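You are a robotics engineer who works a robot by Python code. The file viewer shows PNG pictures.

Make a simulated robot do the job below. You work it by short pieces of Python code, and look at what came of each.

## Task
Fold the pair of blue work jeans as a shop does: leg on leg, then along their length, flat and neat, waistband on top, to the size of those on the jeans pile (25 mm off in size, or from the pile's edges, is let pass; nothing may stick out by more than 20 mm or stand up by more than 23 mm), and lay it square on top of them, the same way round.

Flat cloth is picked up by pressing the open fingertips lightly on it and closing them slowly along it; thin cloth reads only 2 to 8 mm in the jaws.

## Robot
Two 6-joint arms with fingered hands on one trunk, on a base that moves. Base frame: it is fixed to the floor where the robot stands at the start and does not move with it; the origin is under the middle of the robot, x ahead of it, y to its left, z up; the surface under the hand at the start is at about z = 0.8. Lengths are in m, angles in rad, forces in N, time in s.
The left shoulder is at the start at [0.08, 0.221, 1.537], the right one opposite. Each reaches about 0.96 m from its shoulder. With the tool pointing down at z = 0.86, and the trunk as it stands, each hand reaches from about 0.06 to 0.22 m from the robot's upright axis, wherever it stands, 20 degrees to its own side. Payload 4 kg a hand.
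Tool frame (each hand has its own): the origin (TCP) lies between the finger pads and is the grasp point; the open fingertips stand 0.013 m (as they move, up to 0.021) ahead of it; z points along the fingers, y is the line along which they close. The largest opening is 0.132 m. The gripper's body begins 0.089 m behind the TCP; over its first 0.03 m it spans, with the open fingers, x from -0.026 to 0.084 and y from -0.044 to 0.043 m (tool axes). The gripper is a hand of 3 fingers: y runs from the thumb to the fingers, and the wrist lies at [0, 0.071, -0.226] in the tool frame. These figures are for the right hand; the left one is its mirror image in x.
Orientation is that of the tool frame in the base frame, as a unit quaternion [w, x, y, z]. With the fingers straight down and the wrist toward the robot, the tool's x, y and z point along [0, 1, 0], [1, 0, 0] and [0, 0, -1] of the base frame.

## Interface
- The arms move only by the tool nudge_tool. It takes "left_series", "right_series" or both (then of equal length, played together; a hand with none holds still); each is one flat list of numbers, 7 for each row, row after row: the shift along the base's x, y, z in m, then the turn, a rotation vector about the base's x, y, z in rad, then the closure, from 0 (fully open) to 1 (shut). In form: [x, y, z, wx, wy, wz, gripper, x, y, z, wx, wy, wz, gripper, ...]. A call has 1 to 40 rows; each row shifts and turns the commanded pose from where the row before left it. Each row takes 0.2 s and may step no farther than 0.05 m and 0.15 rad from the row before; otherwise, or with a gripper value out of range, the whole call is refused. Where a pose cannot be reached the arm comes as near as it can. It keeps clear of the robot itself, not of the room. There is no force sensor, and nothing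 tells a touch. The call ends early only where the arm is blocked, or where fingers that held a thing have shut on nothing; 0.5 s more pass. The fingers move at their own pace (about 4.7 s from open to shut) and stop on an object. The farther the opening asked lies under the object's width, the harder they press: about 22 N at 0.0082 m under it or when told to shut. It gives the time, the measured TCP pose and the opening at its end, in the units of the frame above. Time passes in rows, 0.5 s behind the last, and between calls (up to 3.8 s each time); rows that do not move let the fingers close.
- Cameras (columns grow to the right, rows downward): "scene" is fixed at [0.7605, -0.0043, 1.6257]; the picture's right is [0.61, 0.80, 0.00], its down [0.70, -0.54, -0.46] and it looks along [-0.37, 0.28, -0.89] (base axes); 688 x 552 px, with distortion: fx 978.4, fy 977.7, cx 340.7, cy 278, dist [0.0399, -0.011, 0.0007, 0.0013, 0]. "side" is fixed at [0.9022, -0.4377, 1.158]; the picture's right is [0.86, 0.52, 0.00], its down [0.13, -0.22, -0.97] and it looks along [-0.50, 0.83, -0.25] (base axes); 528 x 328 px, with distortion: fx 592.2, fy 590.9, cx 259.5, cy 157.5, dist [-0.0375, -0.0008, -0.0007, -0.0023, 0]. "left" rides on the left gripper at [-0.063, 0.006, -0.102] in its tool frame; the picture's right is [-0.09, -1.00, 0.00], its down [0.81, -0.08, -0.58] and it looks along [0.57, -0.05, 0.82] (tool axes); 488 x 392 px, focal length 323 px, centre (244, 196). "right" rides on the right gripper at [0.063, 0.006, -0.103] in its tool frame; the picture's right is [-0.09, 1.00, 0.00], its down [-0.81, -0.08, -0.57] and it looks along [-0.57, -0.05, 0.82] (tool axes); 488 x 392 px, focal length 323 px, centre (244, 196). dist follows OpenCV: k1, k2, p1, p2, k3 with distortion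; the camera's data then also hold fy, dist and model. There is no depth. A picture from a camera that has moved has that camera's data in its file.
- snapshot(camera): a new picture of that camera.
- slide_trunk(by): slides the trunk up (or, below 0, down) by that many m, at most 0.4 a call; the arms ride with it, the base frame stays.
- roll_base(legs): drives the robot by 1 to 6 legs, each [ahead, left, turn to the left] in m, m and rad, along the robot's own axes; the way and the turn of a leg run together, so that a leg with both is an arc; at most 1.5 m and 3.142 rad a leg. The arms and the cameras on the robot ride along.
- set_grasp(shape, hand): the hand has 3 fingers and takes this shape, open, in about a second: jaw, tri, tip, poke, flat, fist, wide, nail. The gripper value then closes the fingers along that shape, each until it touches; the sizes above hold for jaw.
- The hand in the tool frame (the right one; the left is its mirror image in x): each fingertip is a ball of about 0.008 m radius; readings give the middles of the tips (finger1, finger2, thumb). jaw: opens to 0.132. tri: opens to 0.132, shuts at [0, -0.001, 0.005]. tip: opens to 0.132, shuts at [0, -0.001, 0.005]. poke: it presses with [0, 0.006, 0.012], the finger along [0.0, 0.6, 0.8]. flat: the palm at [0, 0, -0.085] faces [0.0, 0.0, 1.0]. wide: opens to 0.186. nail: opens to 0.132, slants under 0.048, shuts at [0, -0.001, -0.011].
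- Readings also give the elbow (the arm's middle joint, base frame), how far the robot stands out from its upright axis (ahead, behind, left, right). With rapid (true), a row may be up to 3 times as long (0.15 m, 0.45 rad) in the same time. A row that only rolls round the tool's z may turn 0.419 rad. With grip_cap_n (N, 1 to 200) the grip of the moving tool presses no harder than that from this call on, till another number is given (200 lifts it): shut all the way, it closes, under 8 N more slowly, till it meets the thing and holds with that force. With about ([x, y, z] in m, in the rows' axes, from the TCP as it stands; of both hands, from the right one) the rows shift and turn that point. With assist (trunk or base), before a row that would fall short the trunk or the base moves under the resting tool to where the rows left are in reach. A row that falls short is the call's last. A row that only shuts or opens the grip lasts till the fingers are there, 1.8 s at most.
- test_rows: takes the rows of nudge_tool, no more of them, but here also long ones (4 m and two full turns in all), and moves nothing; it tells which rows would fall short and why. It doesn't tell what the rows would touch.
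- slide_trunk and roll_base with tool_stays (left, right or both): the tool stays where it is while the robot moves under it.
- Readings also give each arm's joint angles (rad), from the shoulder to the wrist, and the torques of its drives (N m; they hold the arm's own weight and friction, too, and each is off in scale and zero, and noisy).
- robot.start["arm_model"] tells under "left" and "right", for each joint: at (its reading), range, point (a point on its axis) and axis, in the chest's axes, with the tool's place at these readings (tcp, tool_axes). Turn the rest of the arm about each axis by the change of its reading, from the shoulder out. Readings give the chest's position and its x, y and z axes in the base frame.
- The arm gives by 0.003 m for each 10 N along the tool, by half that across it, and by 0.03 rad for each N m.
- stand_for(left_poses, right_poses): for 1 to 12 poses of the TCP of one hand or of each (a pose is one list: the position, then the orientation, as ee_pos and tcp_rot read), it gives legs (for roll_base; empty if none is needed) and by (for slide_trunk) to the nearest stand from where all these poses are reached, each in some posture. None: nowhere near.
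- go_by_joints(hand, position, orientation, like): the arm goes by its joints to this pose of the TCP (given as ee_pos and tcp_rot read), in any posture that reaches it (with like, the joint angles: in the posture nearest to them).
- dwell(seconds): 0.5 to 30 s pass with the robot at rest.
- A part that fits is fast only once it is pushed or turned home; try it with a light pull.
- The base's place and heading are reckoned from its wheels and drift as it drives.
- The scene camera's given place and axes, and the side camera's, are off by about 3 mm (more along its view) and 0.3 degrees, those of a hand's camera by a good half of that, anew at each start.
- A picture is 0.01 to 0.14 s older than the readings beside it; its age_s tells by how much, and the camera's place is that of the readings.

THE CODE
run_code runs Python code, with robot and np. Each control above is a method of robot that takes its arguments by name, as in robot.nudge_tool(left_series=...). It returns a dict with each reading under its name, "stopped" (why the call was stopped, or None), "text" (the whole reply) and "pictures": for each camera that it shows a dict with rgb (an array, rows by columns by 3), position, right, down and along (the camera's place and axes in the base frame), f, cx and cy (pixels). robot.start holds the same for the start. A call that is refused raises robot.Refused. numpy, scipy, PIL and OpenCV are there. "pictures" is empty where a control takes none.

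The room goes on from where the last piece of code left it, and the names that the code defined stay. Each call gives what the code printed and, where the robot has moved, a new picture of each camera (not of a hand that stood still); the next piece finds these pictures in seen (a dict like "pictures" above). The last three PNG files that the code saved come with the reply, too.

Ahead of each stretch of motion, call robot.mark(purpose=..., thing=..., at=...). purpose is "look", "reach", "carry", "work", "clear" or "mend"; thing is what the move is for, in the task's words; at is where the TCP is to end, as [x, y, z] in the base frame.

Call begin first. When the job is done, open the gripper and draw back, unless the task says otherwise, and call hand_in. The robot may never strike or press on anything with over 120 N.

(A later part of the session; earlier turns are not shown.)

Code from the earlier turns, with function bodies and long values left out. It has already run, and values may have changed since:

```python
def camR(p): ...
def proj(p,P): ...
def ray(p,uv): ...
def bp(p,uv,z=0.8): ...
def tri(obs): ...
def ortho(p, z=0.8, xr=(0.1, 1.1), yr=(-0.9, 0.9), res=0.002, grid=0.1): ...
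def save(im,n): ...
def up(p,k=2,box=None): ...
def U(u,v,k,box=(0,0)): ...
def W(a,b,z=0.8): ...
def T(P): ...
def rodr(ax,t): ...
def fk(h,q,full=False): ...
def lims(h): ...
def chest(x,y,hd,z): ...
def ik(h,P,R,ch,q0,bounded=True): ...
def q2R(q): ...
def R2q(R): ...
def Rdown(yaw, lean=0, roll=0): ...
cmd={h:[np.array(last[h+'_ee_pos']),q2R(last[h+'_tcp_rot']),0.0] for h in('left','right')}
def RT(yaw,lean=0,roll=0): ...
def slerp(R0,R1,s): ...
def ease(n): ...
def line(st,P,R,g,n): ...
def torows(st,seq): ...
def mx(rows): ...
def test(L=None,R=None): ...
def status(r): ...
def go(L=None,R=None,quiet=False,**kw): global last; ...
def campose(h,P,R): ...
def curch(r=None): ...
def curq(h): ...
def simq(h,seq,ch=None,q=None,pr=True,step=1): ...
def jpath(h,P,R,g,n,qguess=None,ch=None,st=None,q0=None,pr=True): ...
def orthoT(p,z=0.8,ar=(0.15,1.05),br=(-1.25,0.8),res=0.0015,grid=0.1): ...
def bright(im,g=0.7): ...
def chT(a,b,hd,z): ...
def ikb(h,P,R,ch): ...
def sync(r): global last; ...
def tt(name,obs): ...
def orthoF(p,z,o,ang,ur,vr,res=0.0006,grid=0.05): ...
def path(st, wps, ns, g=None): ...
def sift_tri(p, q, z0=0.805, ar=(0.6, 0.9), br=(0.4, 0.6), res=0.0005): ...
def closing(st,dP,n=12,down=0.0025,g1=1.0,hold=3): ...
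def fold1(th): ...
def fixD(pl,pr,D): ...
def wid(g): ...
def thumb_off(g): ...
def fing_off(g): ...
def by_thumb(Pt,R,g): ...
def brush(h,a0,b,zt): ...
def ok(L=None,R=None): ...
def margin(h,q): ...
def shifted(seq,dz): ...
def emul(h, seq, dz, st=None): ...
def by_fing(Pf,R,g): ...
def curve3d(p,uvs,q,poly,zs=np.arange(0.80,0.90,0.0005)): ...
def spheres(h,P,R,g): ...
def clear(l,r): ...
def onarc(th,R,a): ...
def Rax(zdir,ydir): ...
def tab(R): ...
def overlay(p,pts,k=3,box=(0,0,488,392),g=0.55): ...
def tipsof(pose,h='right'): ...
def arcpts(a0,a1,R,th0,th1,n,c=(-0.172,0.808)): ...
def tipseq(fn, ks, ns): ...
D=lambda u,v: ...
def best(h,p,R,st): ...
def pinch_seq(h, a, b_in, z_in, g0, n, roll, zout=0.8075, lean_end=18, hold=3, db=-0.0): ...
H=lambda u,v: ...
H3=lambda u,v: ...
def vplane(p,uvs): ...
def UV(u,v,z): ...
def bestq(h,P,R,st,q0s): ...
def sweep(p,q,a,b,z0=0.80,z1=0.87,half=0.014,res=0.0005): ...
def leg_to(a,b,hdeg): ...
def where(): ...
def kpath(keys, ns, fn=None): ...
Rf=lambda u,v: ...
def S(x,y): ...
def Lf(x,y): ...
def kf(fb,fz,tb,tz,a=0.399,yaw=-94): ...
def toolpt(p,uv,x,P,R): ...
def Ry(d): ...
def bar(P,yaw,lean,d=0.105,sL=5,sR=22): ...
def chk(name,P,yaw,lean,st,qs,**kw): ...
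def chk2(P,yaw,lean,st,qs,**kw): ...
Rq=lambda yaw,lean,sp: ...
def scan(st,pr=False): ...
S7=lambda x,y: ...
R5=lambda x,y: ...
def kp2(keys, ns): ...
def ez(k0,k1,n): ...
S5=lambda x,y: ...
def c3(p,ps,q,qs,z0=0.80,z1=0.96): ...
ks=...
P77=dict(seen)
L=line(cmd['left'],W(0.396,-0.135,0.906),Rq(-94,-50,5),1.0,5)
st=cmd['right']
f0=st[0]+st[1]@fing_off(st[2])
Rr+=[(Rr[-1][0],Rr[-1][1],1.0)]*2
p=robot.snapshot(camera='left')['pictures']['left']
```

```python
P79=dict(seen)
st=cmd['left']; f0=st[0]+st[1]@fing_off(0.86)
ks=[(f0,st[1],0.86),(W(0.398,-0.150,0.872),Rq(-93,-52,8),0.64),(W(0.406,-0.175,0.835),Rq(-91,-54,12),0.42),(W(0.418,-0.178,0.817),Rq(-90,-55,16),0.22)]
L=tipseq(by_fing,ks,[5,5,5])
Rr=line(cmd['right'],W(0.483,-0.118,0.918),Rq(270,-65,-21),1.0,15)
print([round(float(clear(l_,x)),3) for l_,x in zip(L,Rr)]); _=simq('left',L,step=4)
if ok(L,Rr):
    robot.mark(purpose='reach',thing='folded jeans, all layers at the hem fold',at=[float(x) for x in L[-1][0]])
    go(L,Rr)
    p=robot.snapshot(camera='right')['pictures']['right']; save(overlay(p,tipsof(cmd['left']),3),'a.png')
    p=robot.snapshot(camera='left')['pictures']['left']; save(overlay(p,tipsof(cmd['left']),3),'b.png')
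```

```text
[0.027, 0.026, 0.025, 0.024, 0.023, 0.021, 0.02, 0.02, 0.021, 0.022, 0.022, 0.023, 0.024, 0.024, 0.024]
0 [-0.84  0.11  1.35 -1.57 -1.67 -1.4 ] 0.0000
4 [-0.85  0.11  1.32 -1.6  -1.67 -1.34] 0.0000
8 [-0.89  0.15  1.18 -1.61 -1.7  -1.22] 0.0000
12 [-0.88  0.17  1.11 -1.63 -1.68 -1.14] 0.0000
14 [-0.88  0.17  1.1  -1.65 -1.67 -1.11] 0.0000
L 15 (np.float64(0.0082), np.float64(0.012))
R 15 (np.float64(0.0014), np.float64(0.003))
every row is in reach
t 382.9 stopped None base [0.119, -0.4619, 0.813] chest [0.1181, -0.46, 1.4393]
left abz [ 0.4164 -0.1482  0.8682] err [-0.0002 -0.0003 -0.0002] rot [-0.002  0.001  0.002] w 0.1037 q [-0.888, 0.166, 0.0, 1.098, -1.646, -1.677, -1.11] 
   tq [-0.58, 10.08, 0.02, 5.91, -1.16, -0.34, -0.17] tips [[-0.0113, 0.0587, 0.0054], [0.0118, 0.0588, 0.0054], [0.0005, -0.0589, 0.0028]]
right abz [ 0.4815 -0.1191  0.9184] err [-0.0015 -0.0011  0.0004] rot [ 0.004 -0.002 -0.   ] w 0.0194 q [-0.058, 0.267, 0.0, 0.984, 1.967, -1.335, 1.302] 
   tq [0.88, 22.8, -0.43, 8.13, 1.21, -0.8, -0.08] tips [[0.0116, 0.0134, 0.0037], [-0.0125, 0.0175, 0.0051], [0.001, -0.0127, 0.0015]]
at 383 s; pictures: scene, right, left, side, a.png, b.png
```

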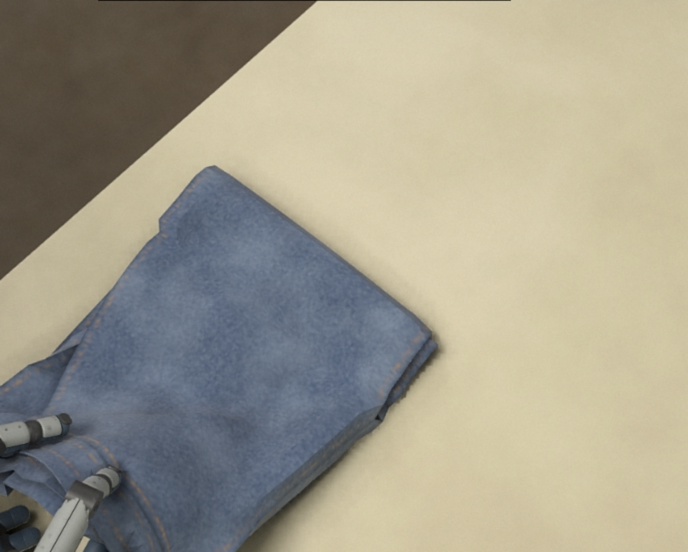

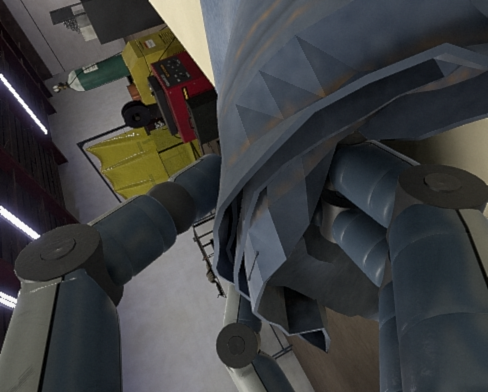

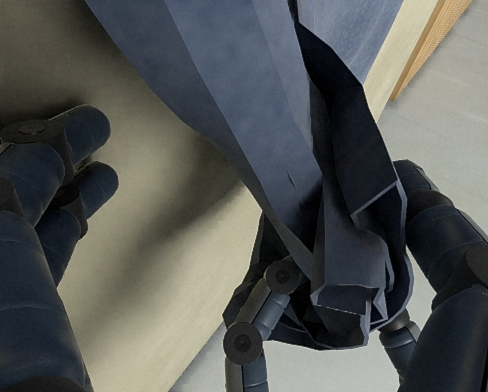

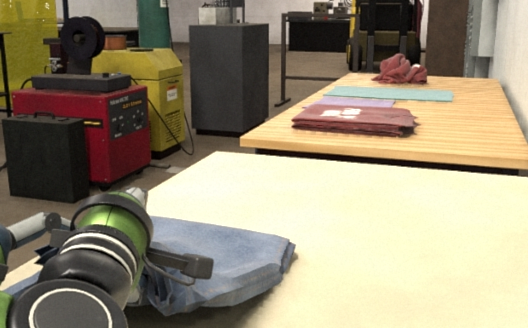

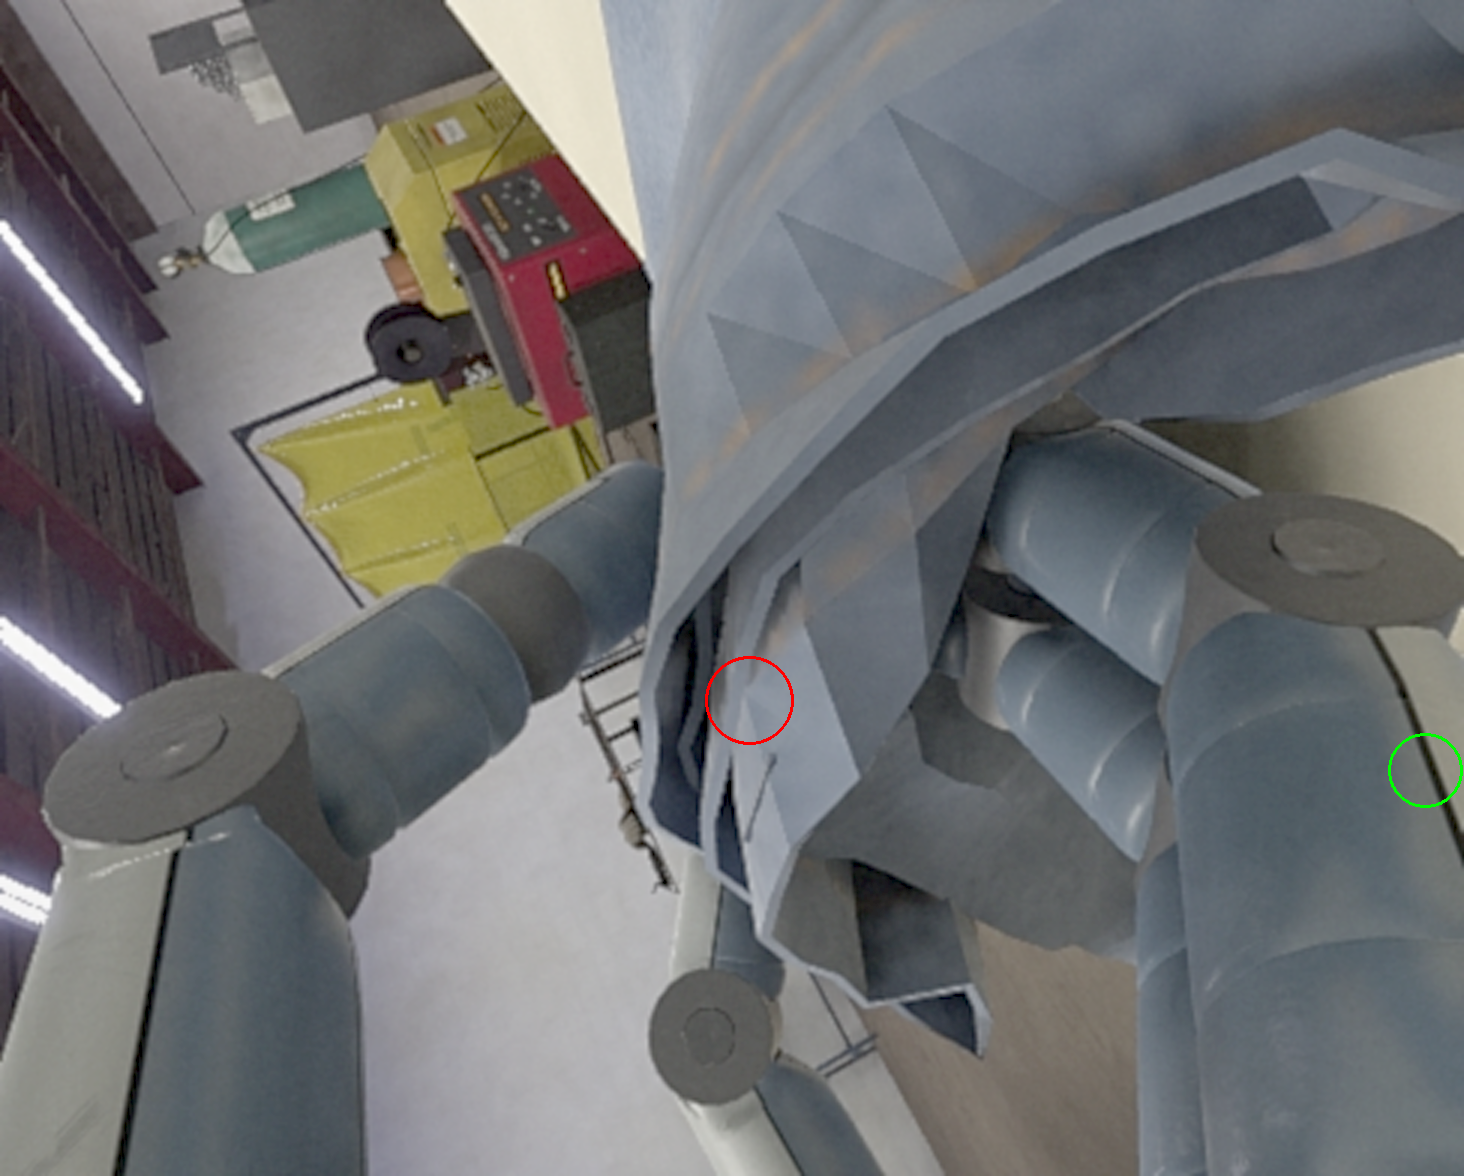

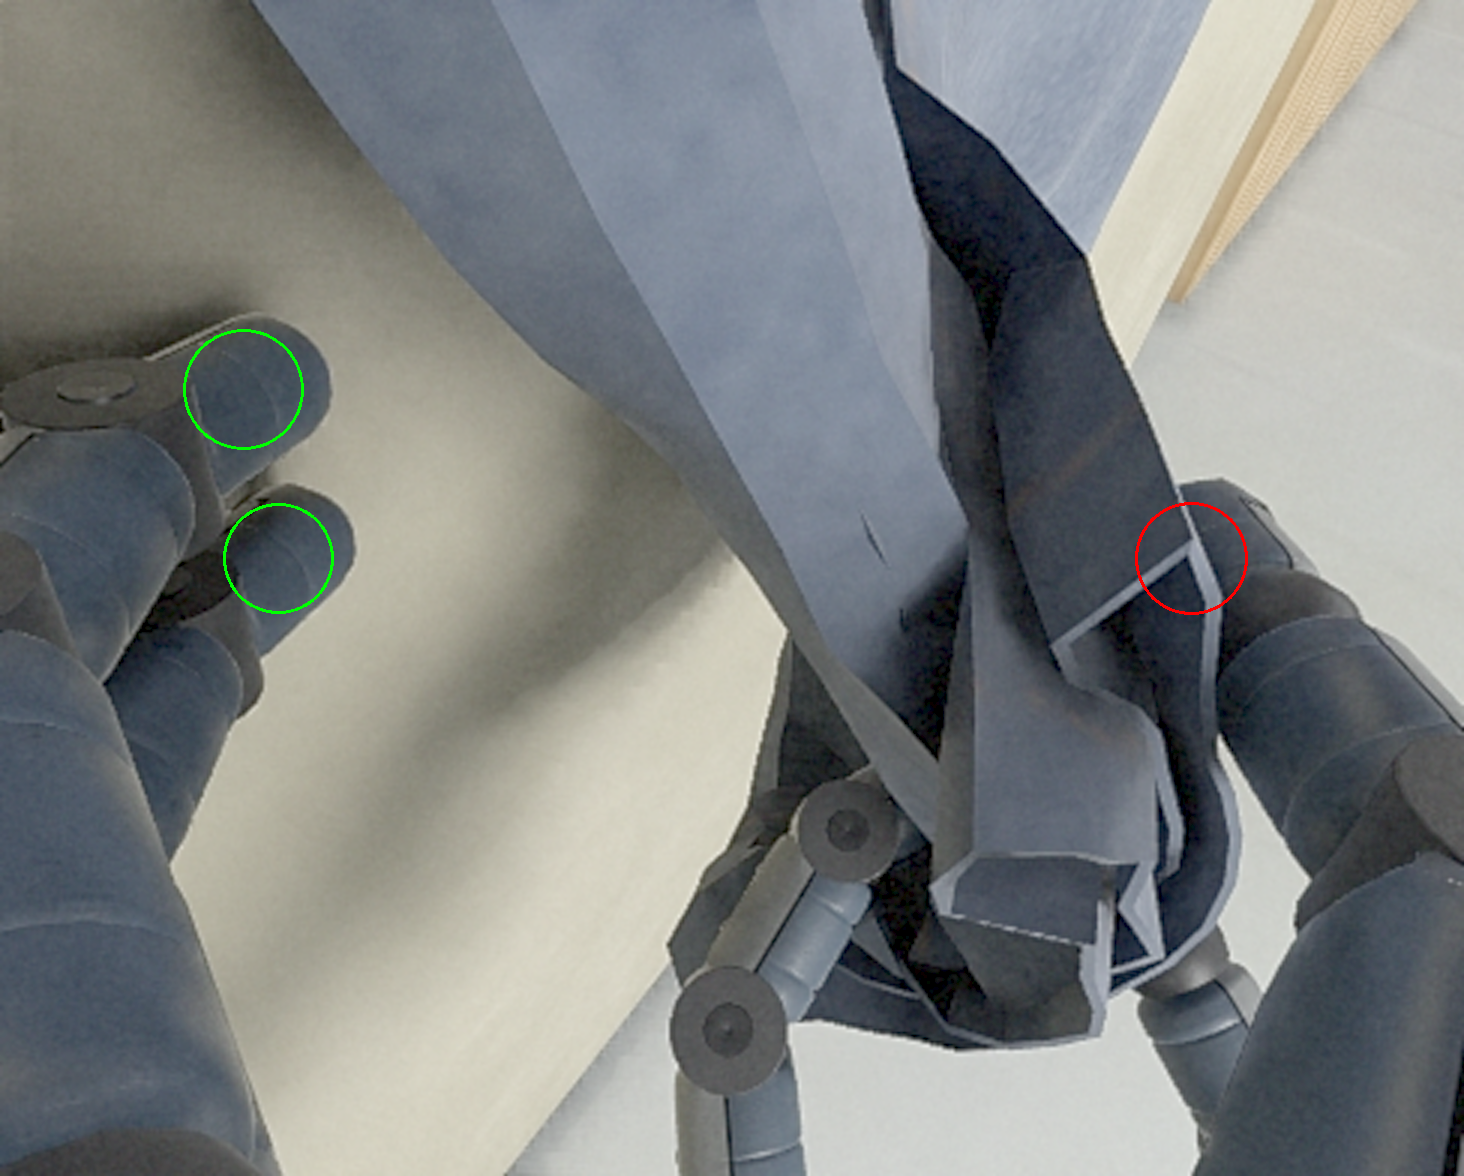

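```python
P80=dict(seen); l,r,s=P80['left'],P80['right'],P80['scene']
save(bright(up(s,7,(0,370,180,552)),0.55),'a.png')
tt('inner leg corner',[(l,Lf(935,887)),(r,Lf(982,1052))])
tt('inner leg corner2',[(l,Lf(975,855)),(r,Lf(972,990))])
print('nose V1'); c3(l,[Lf(*x) for x in [(560,130),(640,280),(720,430),(790,575),(850,680)]],r,[Lf(*x) for x in [(810,850),(900,880),(975,925),(1040,948),(1135,955),(1300,980)]],0.81,0.92)
for uv in [(495,0),(640,280),(790,575),(885,712)]:
    print(uv,[T(bp(l,Lf(*uv),z)[0]).round(3) for z in (0.85,0.865,0.88,0.895)])
```

```text
inner leg corner [ 0.4056 -0.1774  0.91  ] [[-1.9, -0.5], [-1.0, 0.2]]
inner leg corner2 [ 0.4126 -0.1693  0.9097] [[-8.7, -2.5], [-5.1, 1.3]]
nose V1
[ 0.3588 -0.1714  0.865 ] 0.5
[ 0.3675 -0.1707  0.8715] 0.6
[ 0.3787 -0.169   0.8785] 0.4
[ 0.3915 -0.1677  0.8865] 0.7
[ 0.4032 -0.1656  0.894 ] 0.1
(495, 0) [array([ 0.357, -0.162,  0.85 ]), array([ 0.35 , -0.176,  0.865]), array([ 0.342, -0.19 ,  0.88 ]), array([ 0.335, -0.204,  0.895])]
(640, 280) [array([ 0.39 , -0.144,  0.85 ]), array([ 0.374, -0.163,  0.865]), array([ 0.359, -0.181,  0.88 ]), array([ 0.343, -0.199,  0.895])]
(790, 575) [array([ 0.491, -0.09 ,  0.85 ]), array([ 0.45 , -0.122,  0.865]), array([ 0.409, -0.154,  0.88 ]), array([ 0.368, -0.186,  0.895])]
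(885, 712) [array([0.723, 0.049, 0.85 ]), array([ 0.624, -0.018,  0.865]), array([ 0.525, -0.084,  0.88 ]), array([ 0.426, -0.151,  0.895])]
at 383 s; pictures: a.png
```

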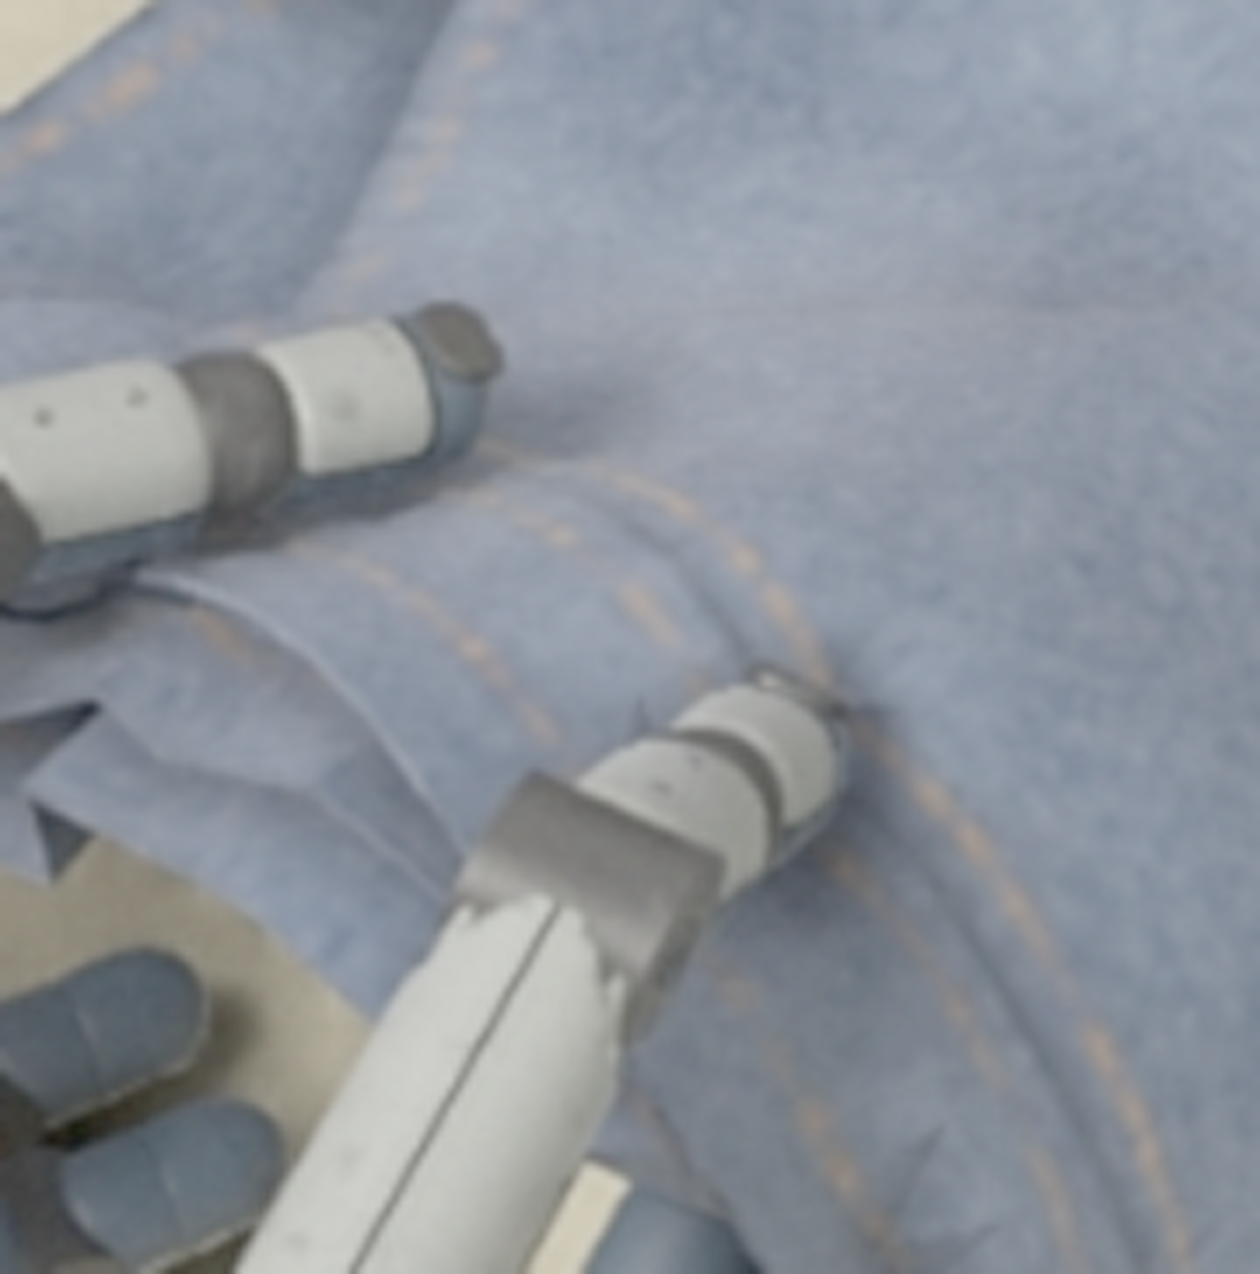

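```python
st=cmd['left']; f0=st[0]+st[1]@fing_off(st[2])
ks=[(f0,st[1],0.22),(W(0.410,-0.150,0.836),Rq(-90,-60,14),0.24),(W(0.404,-0.126,0.850),Rq(-90,-63,12),0.32),(W(0.400,-0.123,0.876),Rq(-90,-65,10),0.50),(W(0.398,-0.123,0.897),Rq(-90,-65,10),0.68)]
L=tipseq(by_fing,ks,[3,3,4,4])
print([round(float(clear(l_,cmd['right'])),3) for l_ in L]); _=simq('left',L,step=4)
if ok(L):
    robot.mark(purpose='reach',thing='folded jeans, all layers at the hem fold',at=[float(x) for x in L[-1][0]])
    go(L)
    p=robot.snapshot(camera='right')['pictures']['right']; save(overlay(p,tipsof(cmd['left']),3),'a.png')
    p=robot.snapshot(camera='left')['pictures']['left']; save(overlay(p,tipsof(cmd['left']),3),'b.png')
    p=robot.snapshot(camera='scene')['pictures']['scene']; save(bright(up(p,7,(0,370,180,552)),0.55),'c.png')
```

```text
[0.022, 0.021, 0.02, 0.021, 0.022, 0.022, 0.021, 0.02, 0.019, 0.018, 0.018, 0.019, 0.019, 0.02]
0 [-0.87  0.16  1.11 -1.68 -1.67 -1.14] 0.0000
4 [-0.81  0.15  1.13 -1.77 -1.67 -1.19] 0.0000
8 [-0.81  0.15  1.15 -1.8  -1.71 -1.24] 0.0000
12 [-0.83  0.14  1.19 -1.81 -1.72 -1.29] 0.0000
13 [-0.83  0.14  1.2  -1.81 -1.72 -1.29] 0.0000
L 14 (np.float64(0.0113), np.float64(0.031))
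every row is in reach
t 386.3 stopped None base [0.119, -0.4619, 0.813] chest [0.1182, -0.4599, 1.4393]
left abz [ 0.3968 -0.1155  0.9251] err [-0.0003 -0.0003 -0.0003] rot [0.    0.002 0.003] w 0.0432 q [-0.841, 0.136, 0.0, 1.197, -1.81, -1.735, -1.293] 
   tq [-0.58, 9.65, 0.09, 6.43, -1.4, -0.51, -0.19] tips [[-0.0124, 0.0321, 0.0057], [0.0118, 0.0296, 0.0071], [-0.0002, -0.0313, 0.0038]]
right abz [ 0.4818 -0.1192  0.9188] err [-0.0012 -0.0012  0.0008] rot [ 0.003 -0.001 -0.002] w 0.0194 q [-0.058, 0.267, 0.0, 0.986, 1.969, -1.333, 1.304] 
   tq [0.35, 20.44, -0.29, 7.26, 0.95, -0.52, 0.02] tips [[0.0116, 0.0134, 0.0037], [-0.012, 0.0161, 0.0047], [0.001, -0.0127, 0.0015]]
at 386 s; pictures: scene, left, side, a.png, b.png, c.png
```

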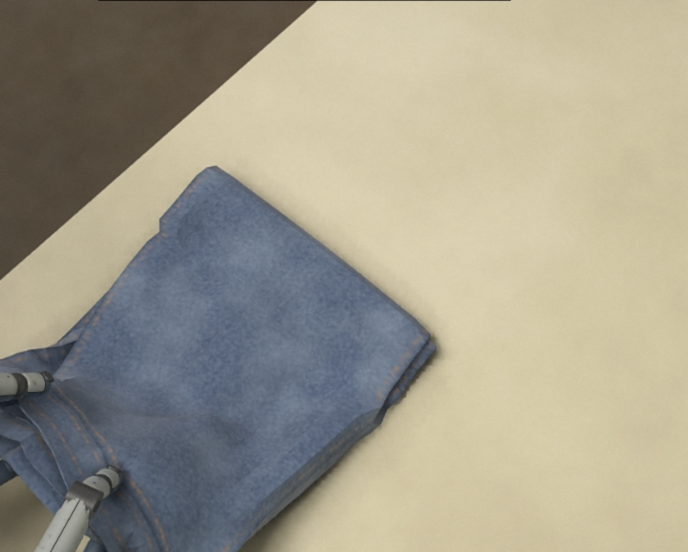

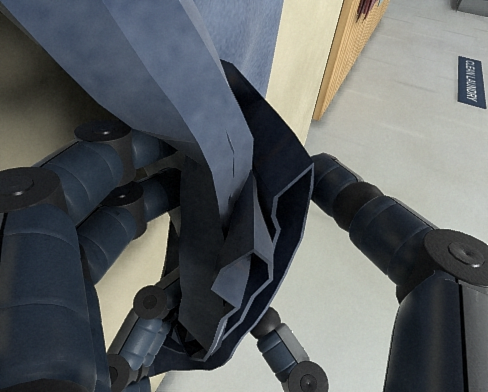

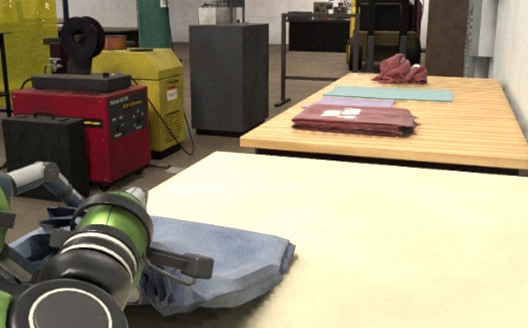

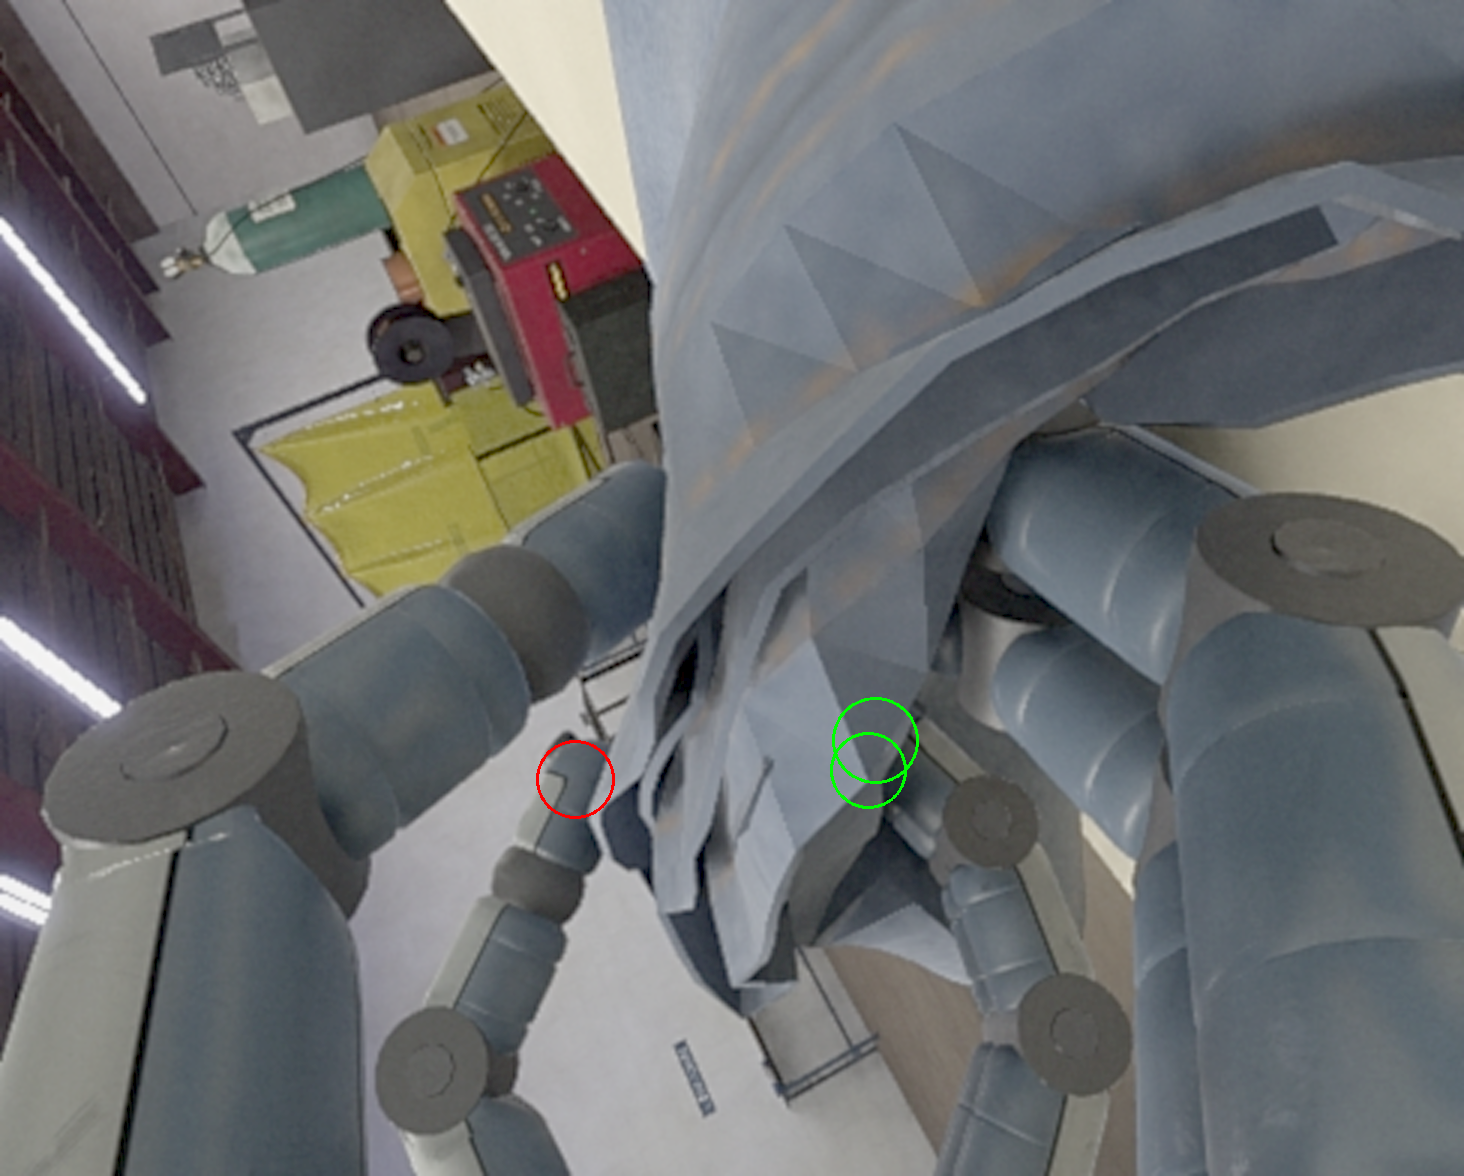

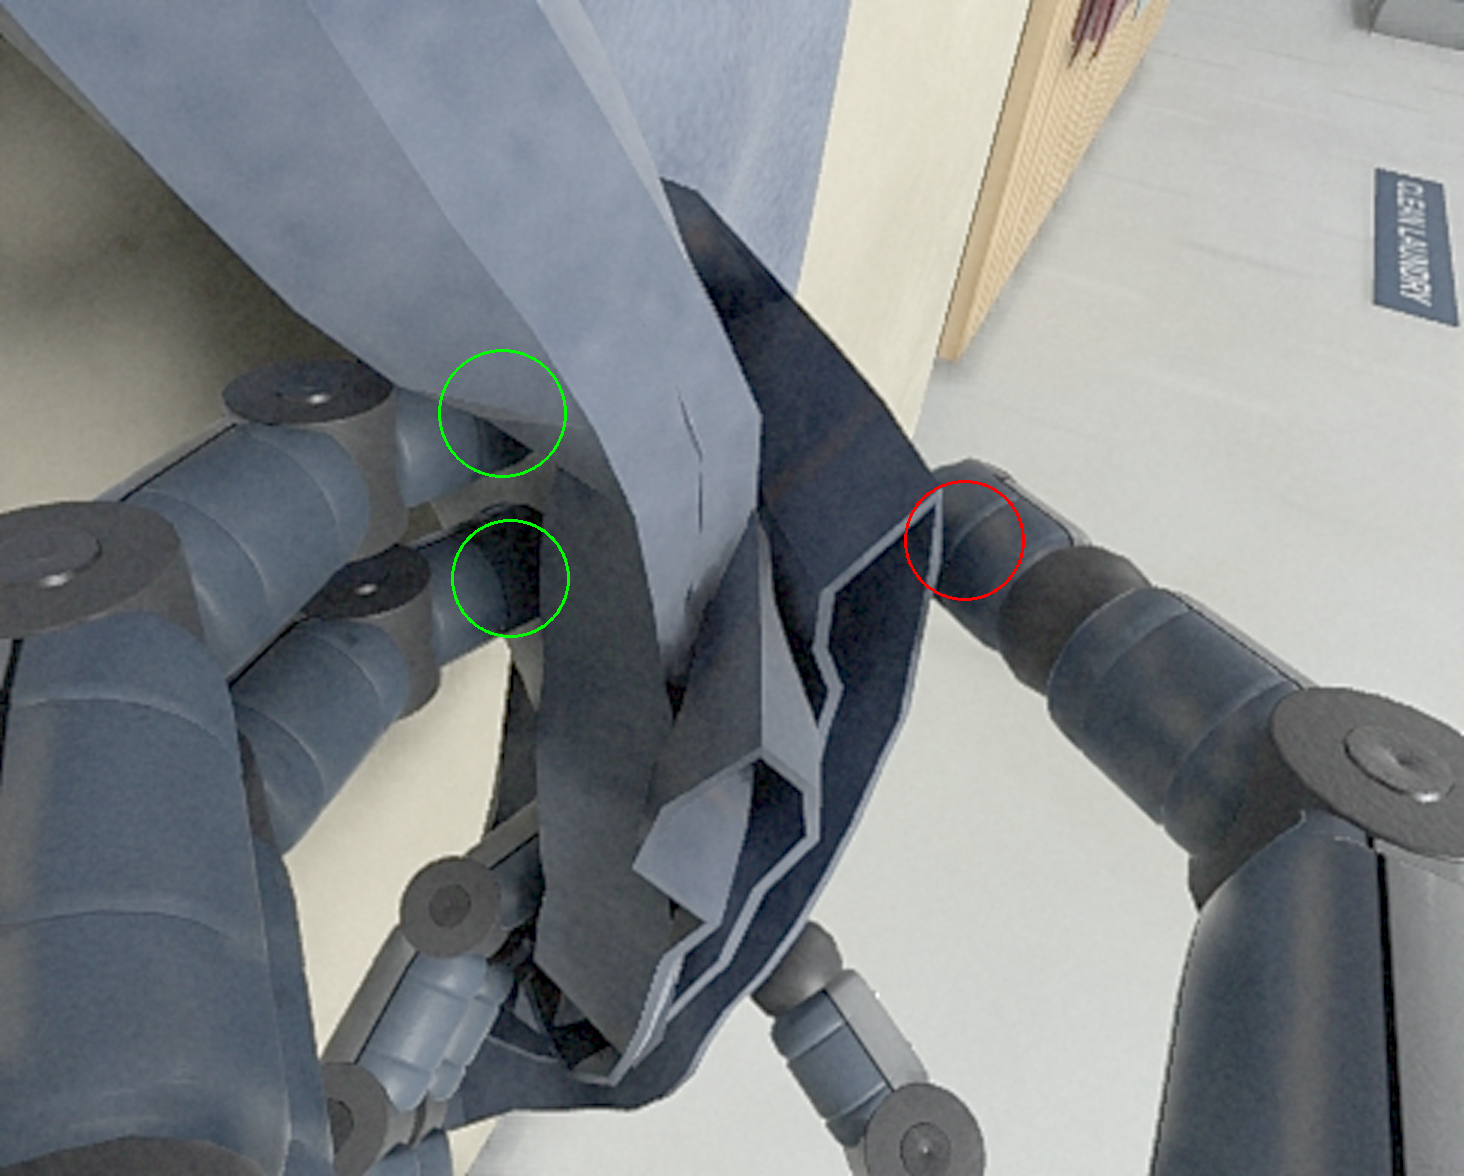

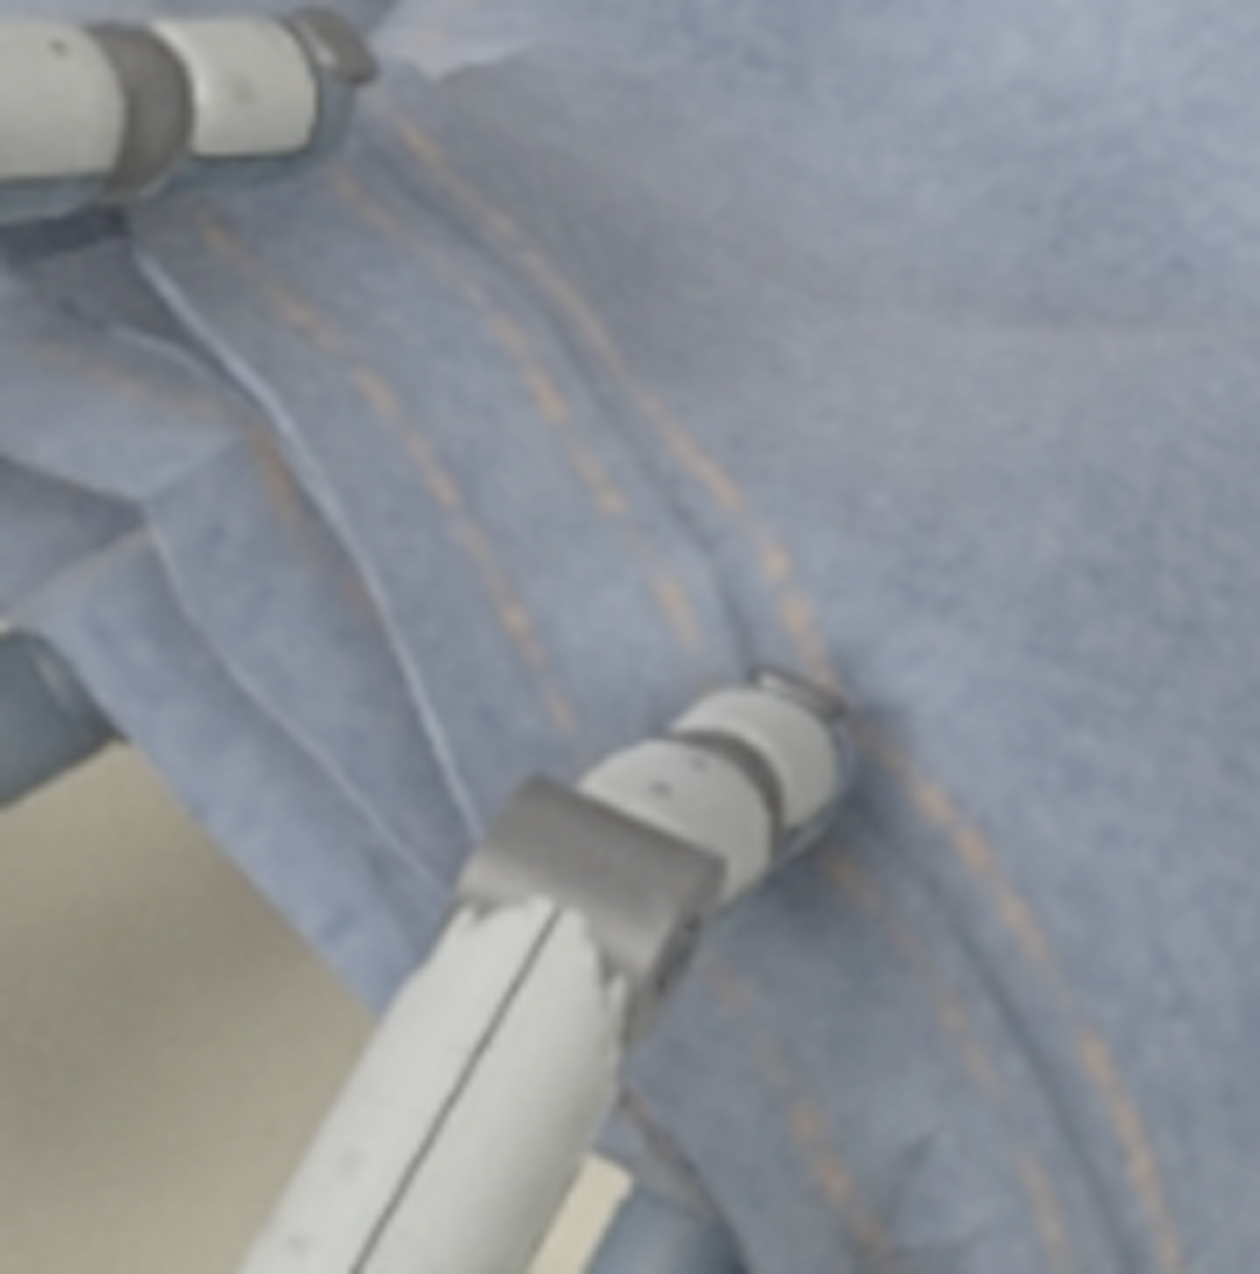

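```python
P81=dict(seen)
st=cmd['left']; f0=st[0]+st[1]@fing_off(st[2])
L=tipseq(by_fing,[(f0,st[1],0.68),(W(0.400,-0.123,0.899),st[1],0.84)],[4]); L+=[(L[-1][0],L[-1][1],1.0)]*2
robot.mark(purpose='reach',thing='folded jeans, all layers at the hem fold',at=[float(x) for x in L[-1][0]])
go(L,grip_cap_n=15)
p=robot.snapshot(camera='right')['pictures']['right']; save(bright(up(p,3),0.55),'a.png')
p=robot.snapshot(camera='left')['pictures']['left']; save(bright(up(p,3),0.55),'b.png')
p=robot.snapshot(camera='scene')['pictures']['scene']
save(bright(orthoT(p,z=0.825,ar=(0.22,0.65),br=(-0.25,0.25),res=0.0005,grid=0.05),0.8),'c.png')
```

```text
t 388.6 stopped None base [0.119, -0.4619, 0.813] chest [0.1182, -0.46, 1.4393]
left abz [ 0.3985 -0.1204  0.9177] err [-0.0006 -0.0007 -0.0002] rot [0.    0.002 0.003] w 0.0205 q [-0.85, 0.154, 0.0, 1.154, -1.803, -1.751, -1.269] 
   tq [-0.66, 10.27, 0.0, 6.12, -1.41, -0.52, -0.13] tips [[-0.0124, 0.0172, 0.0054], [0.012, 0.0166, 0.0036], [0.0002, -0.0127, 0.0008]]
right abz [ 0.4818 -0.1193  0.9188] err [-0.0012 -0.0013  0.0008] rot [ 0.003 -0.001 -0.002] w 0.0194 q [-0.058, 0.267, 0.0, 0.986, 1.969, -1.335, 1.304] 
   tq [0.17, 19.91, -0.75, 6.87, 0.83, -0.65, -0.06] tips [[0.0116, 0.0134, 0.0037], [-0.012, 0.0161, 0.0047], [0.001, -0.0127, 0.0015]]
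at 389 s; pictures: scene, left, side, a.png, b.png, c.png
```

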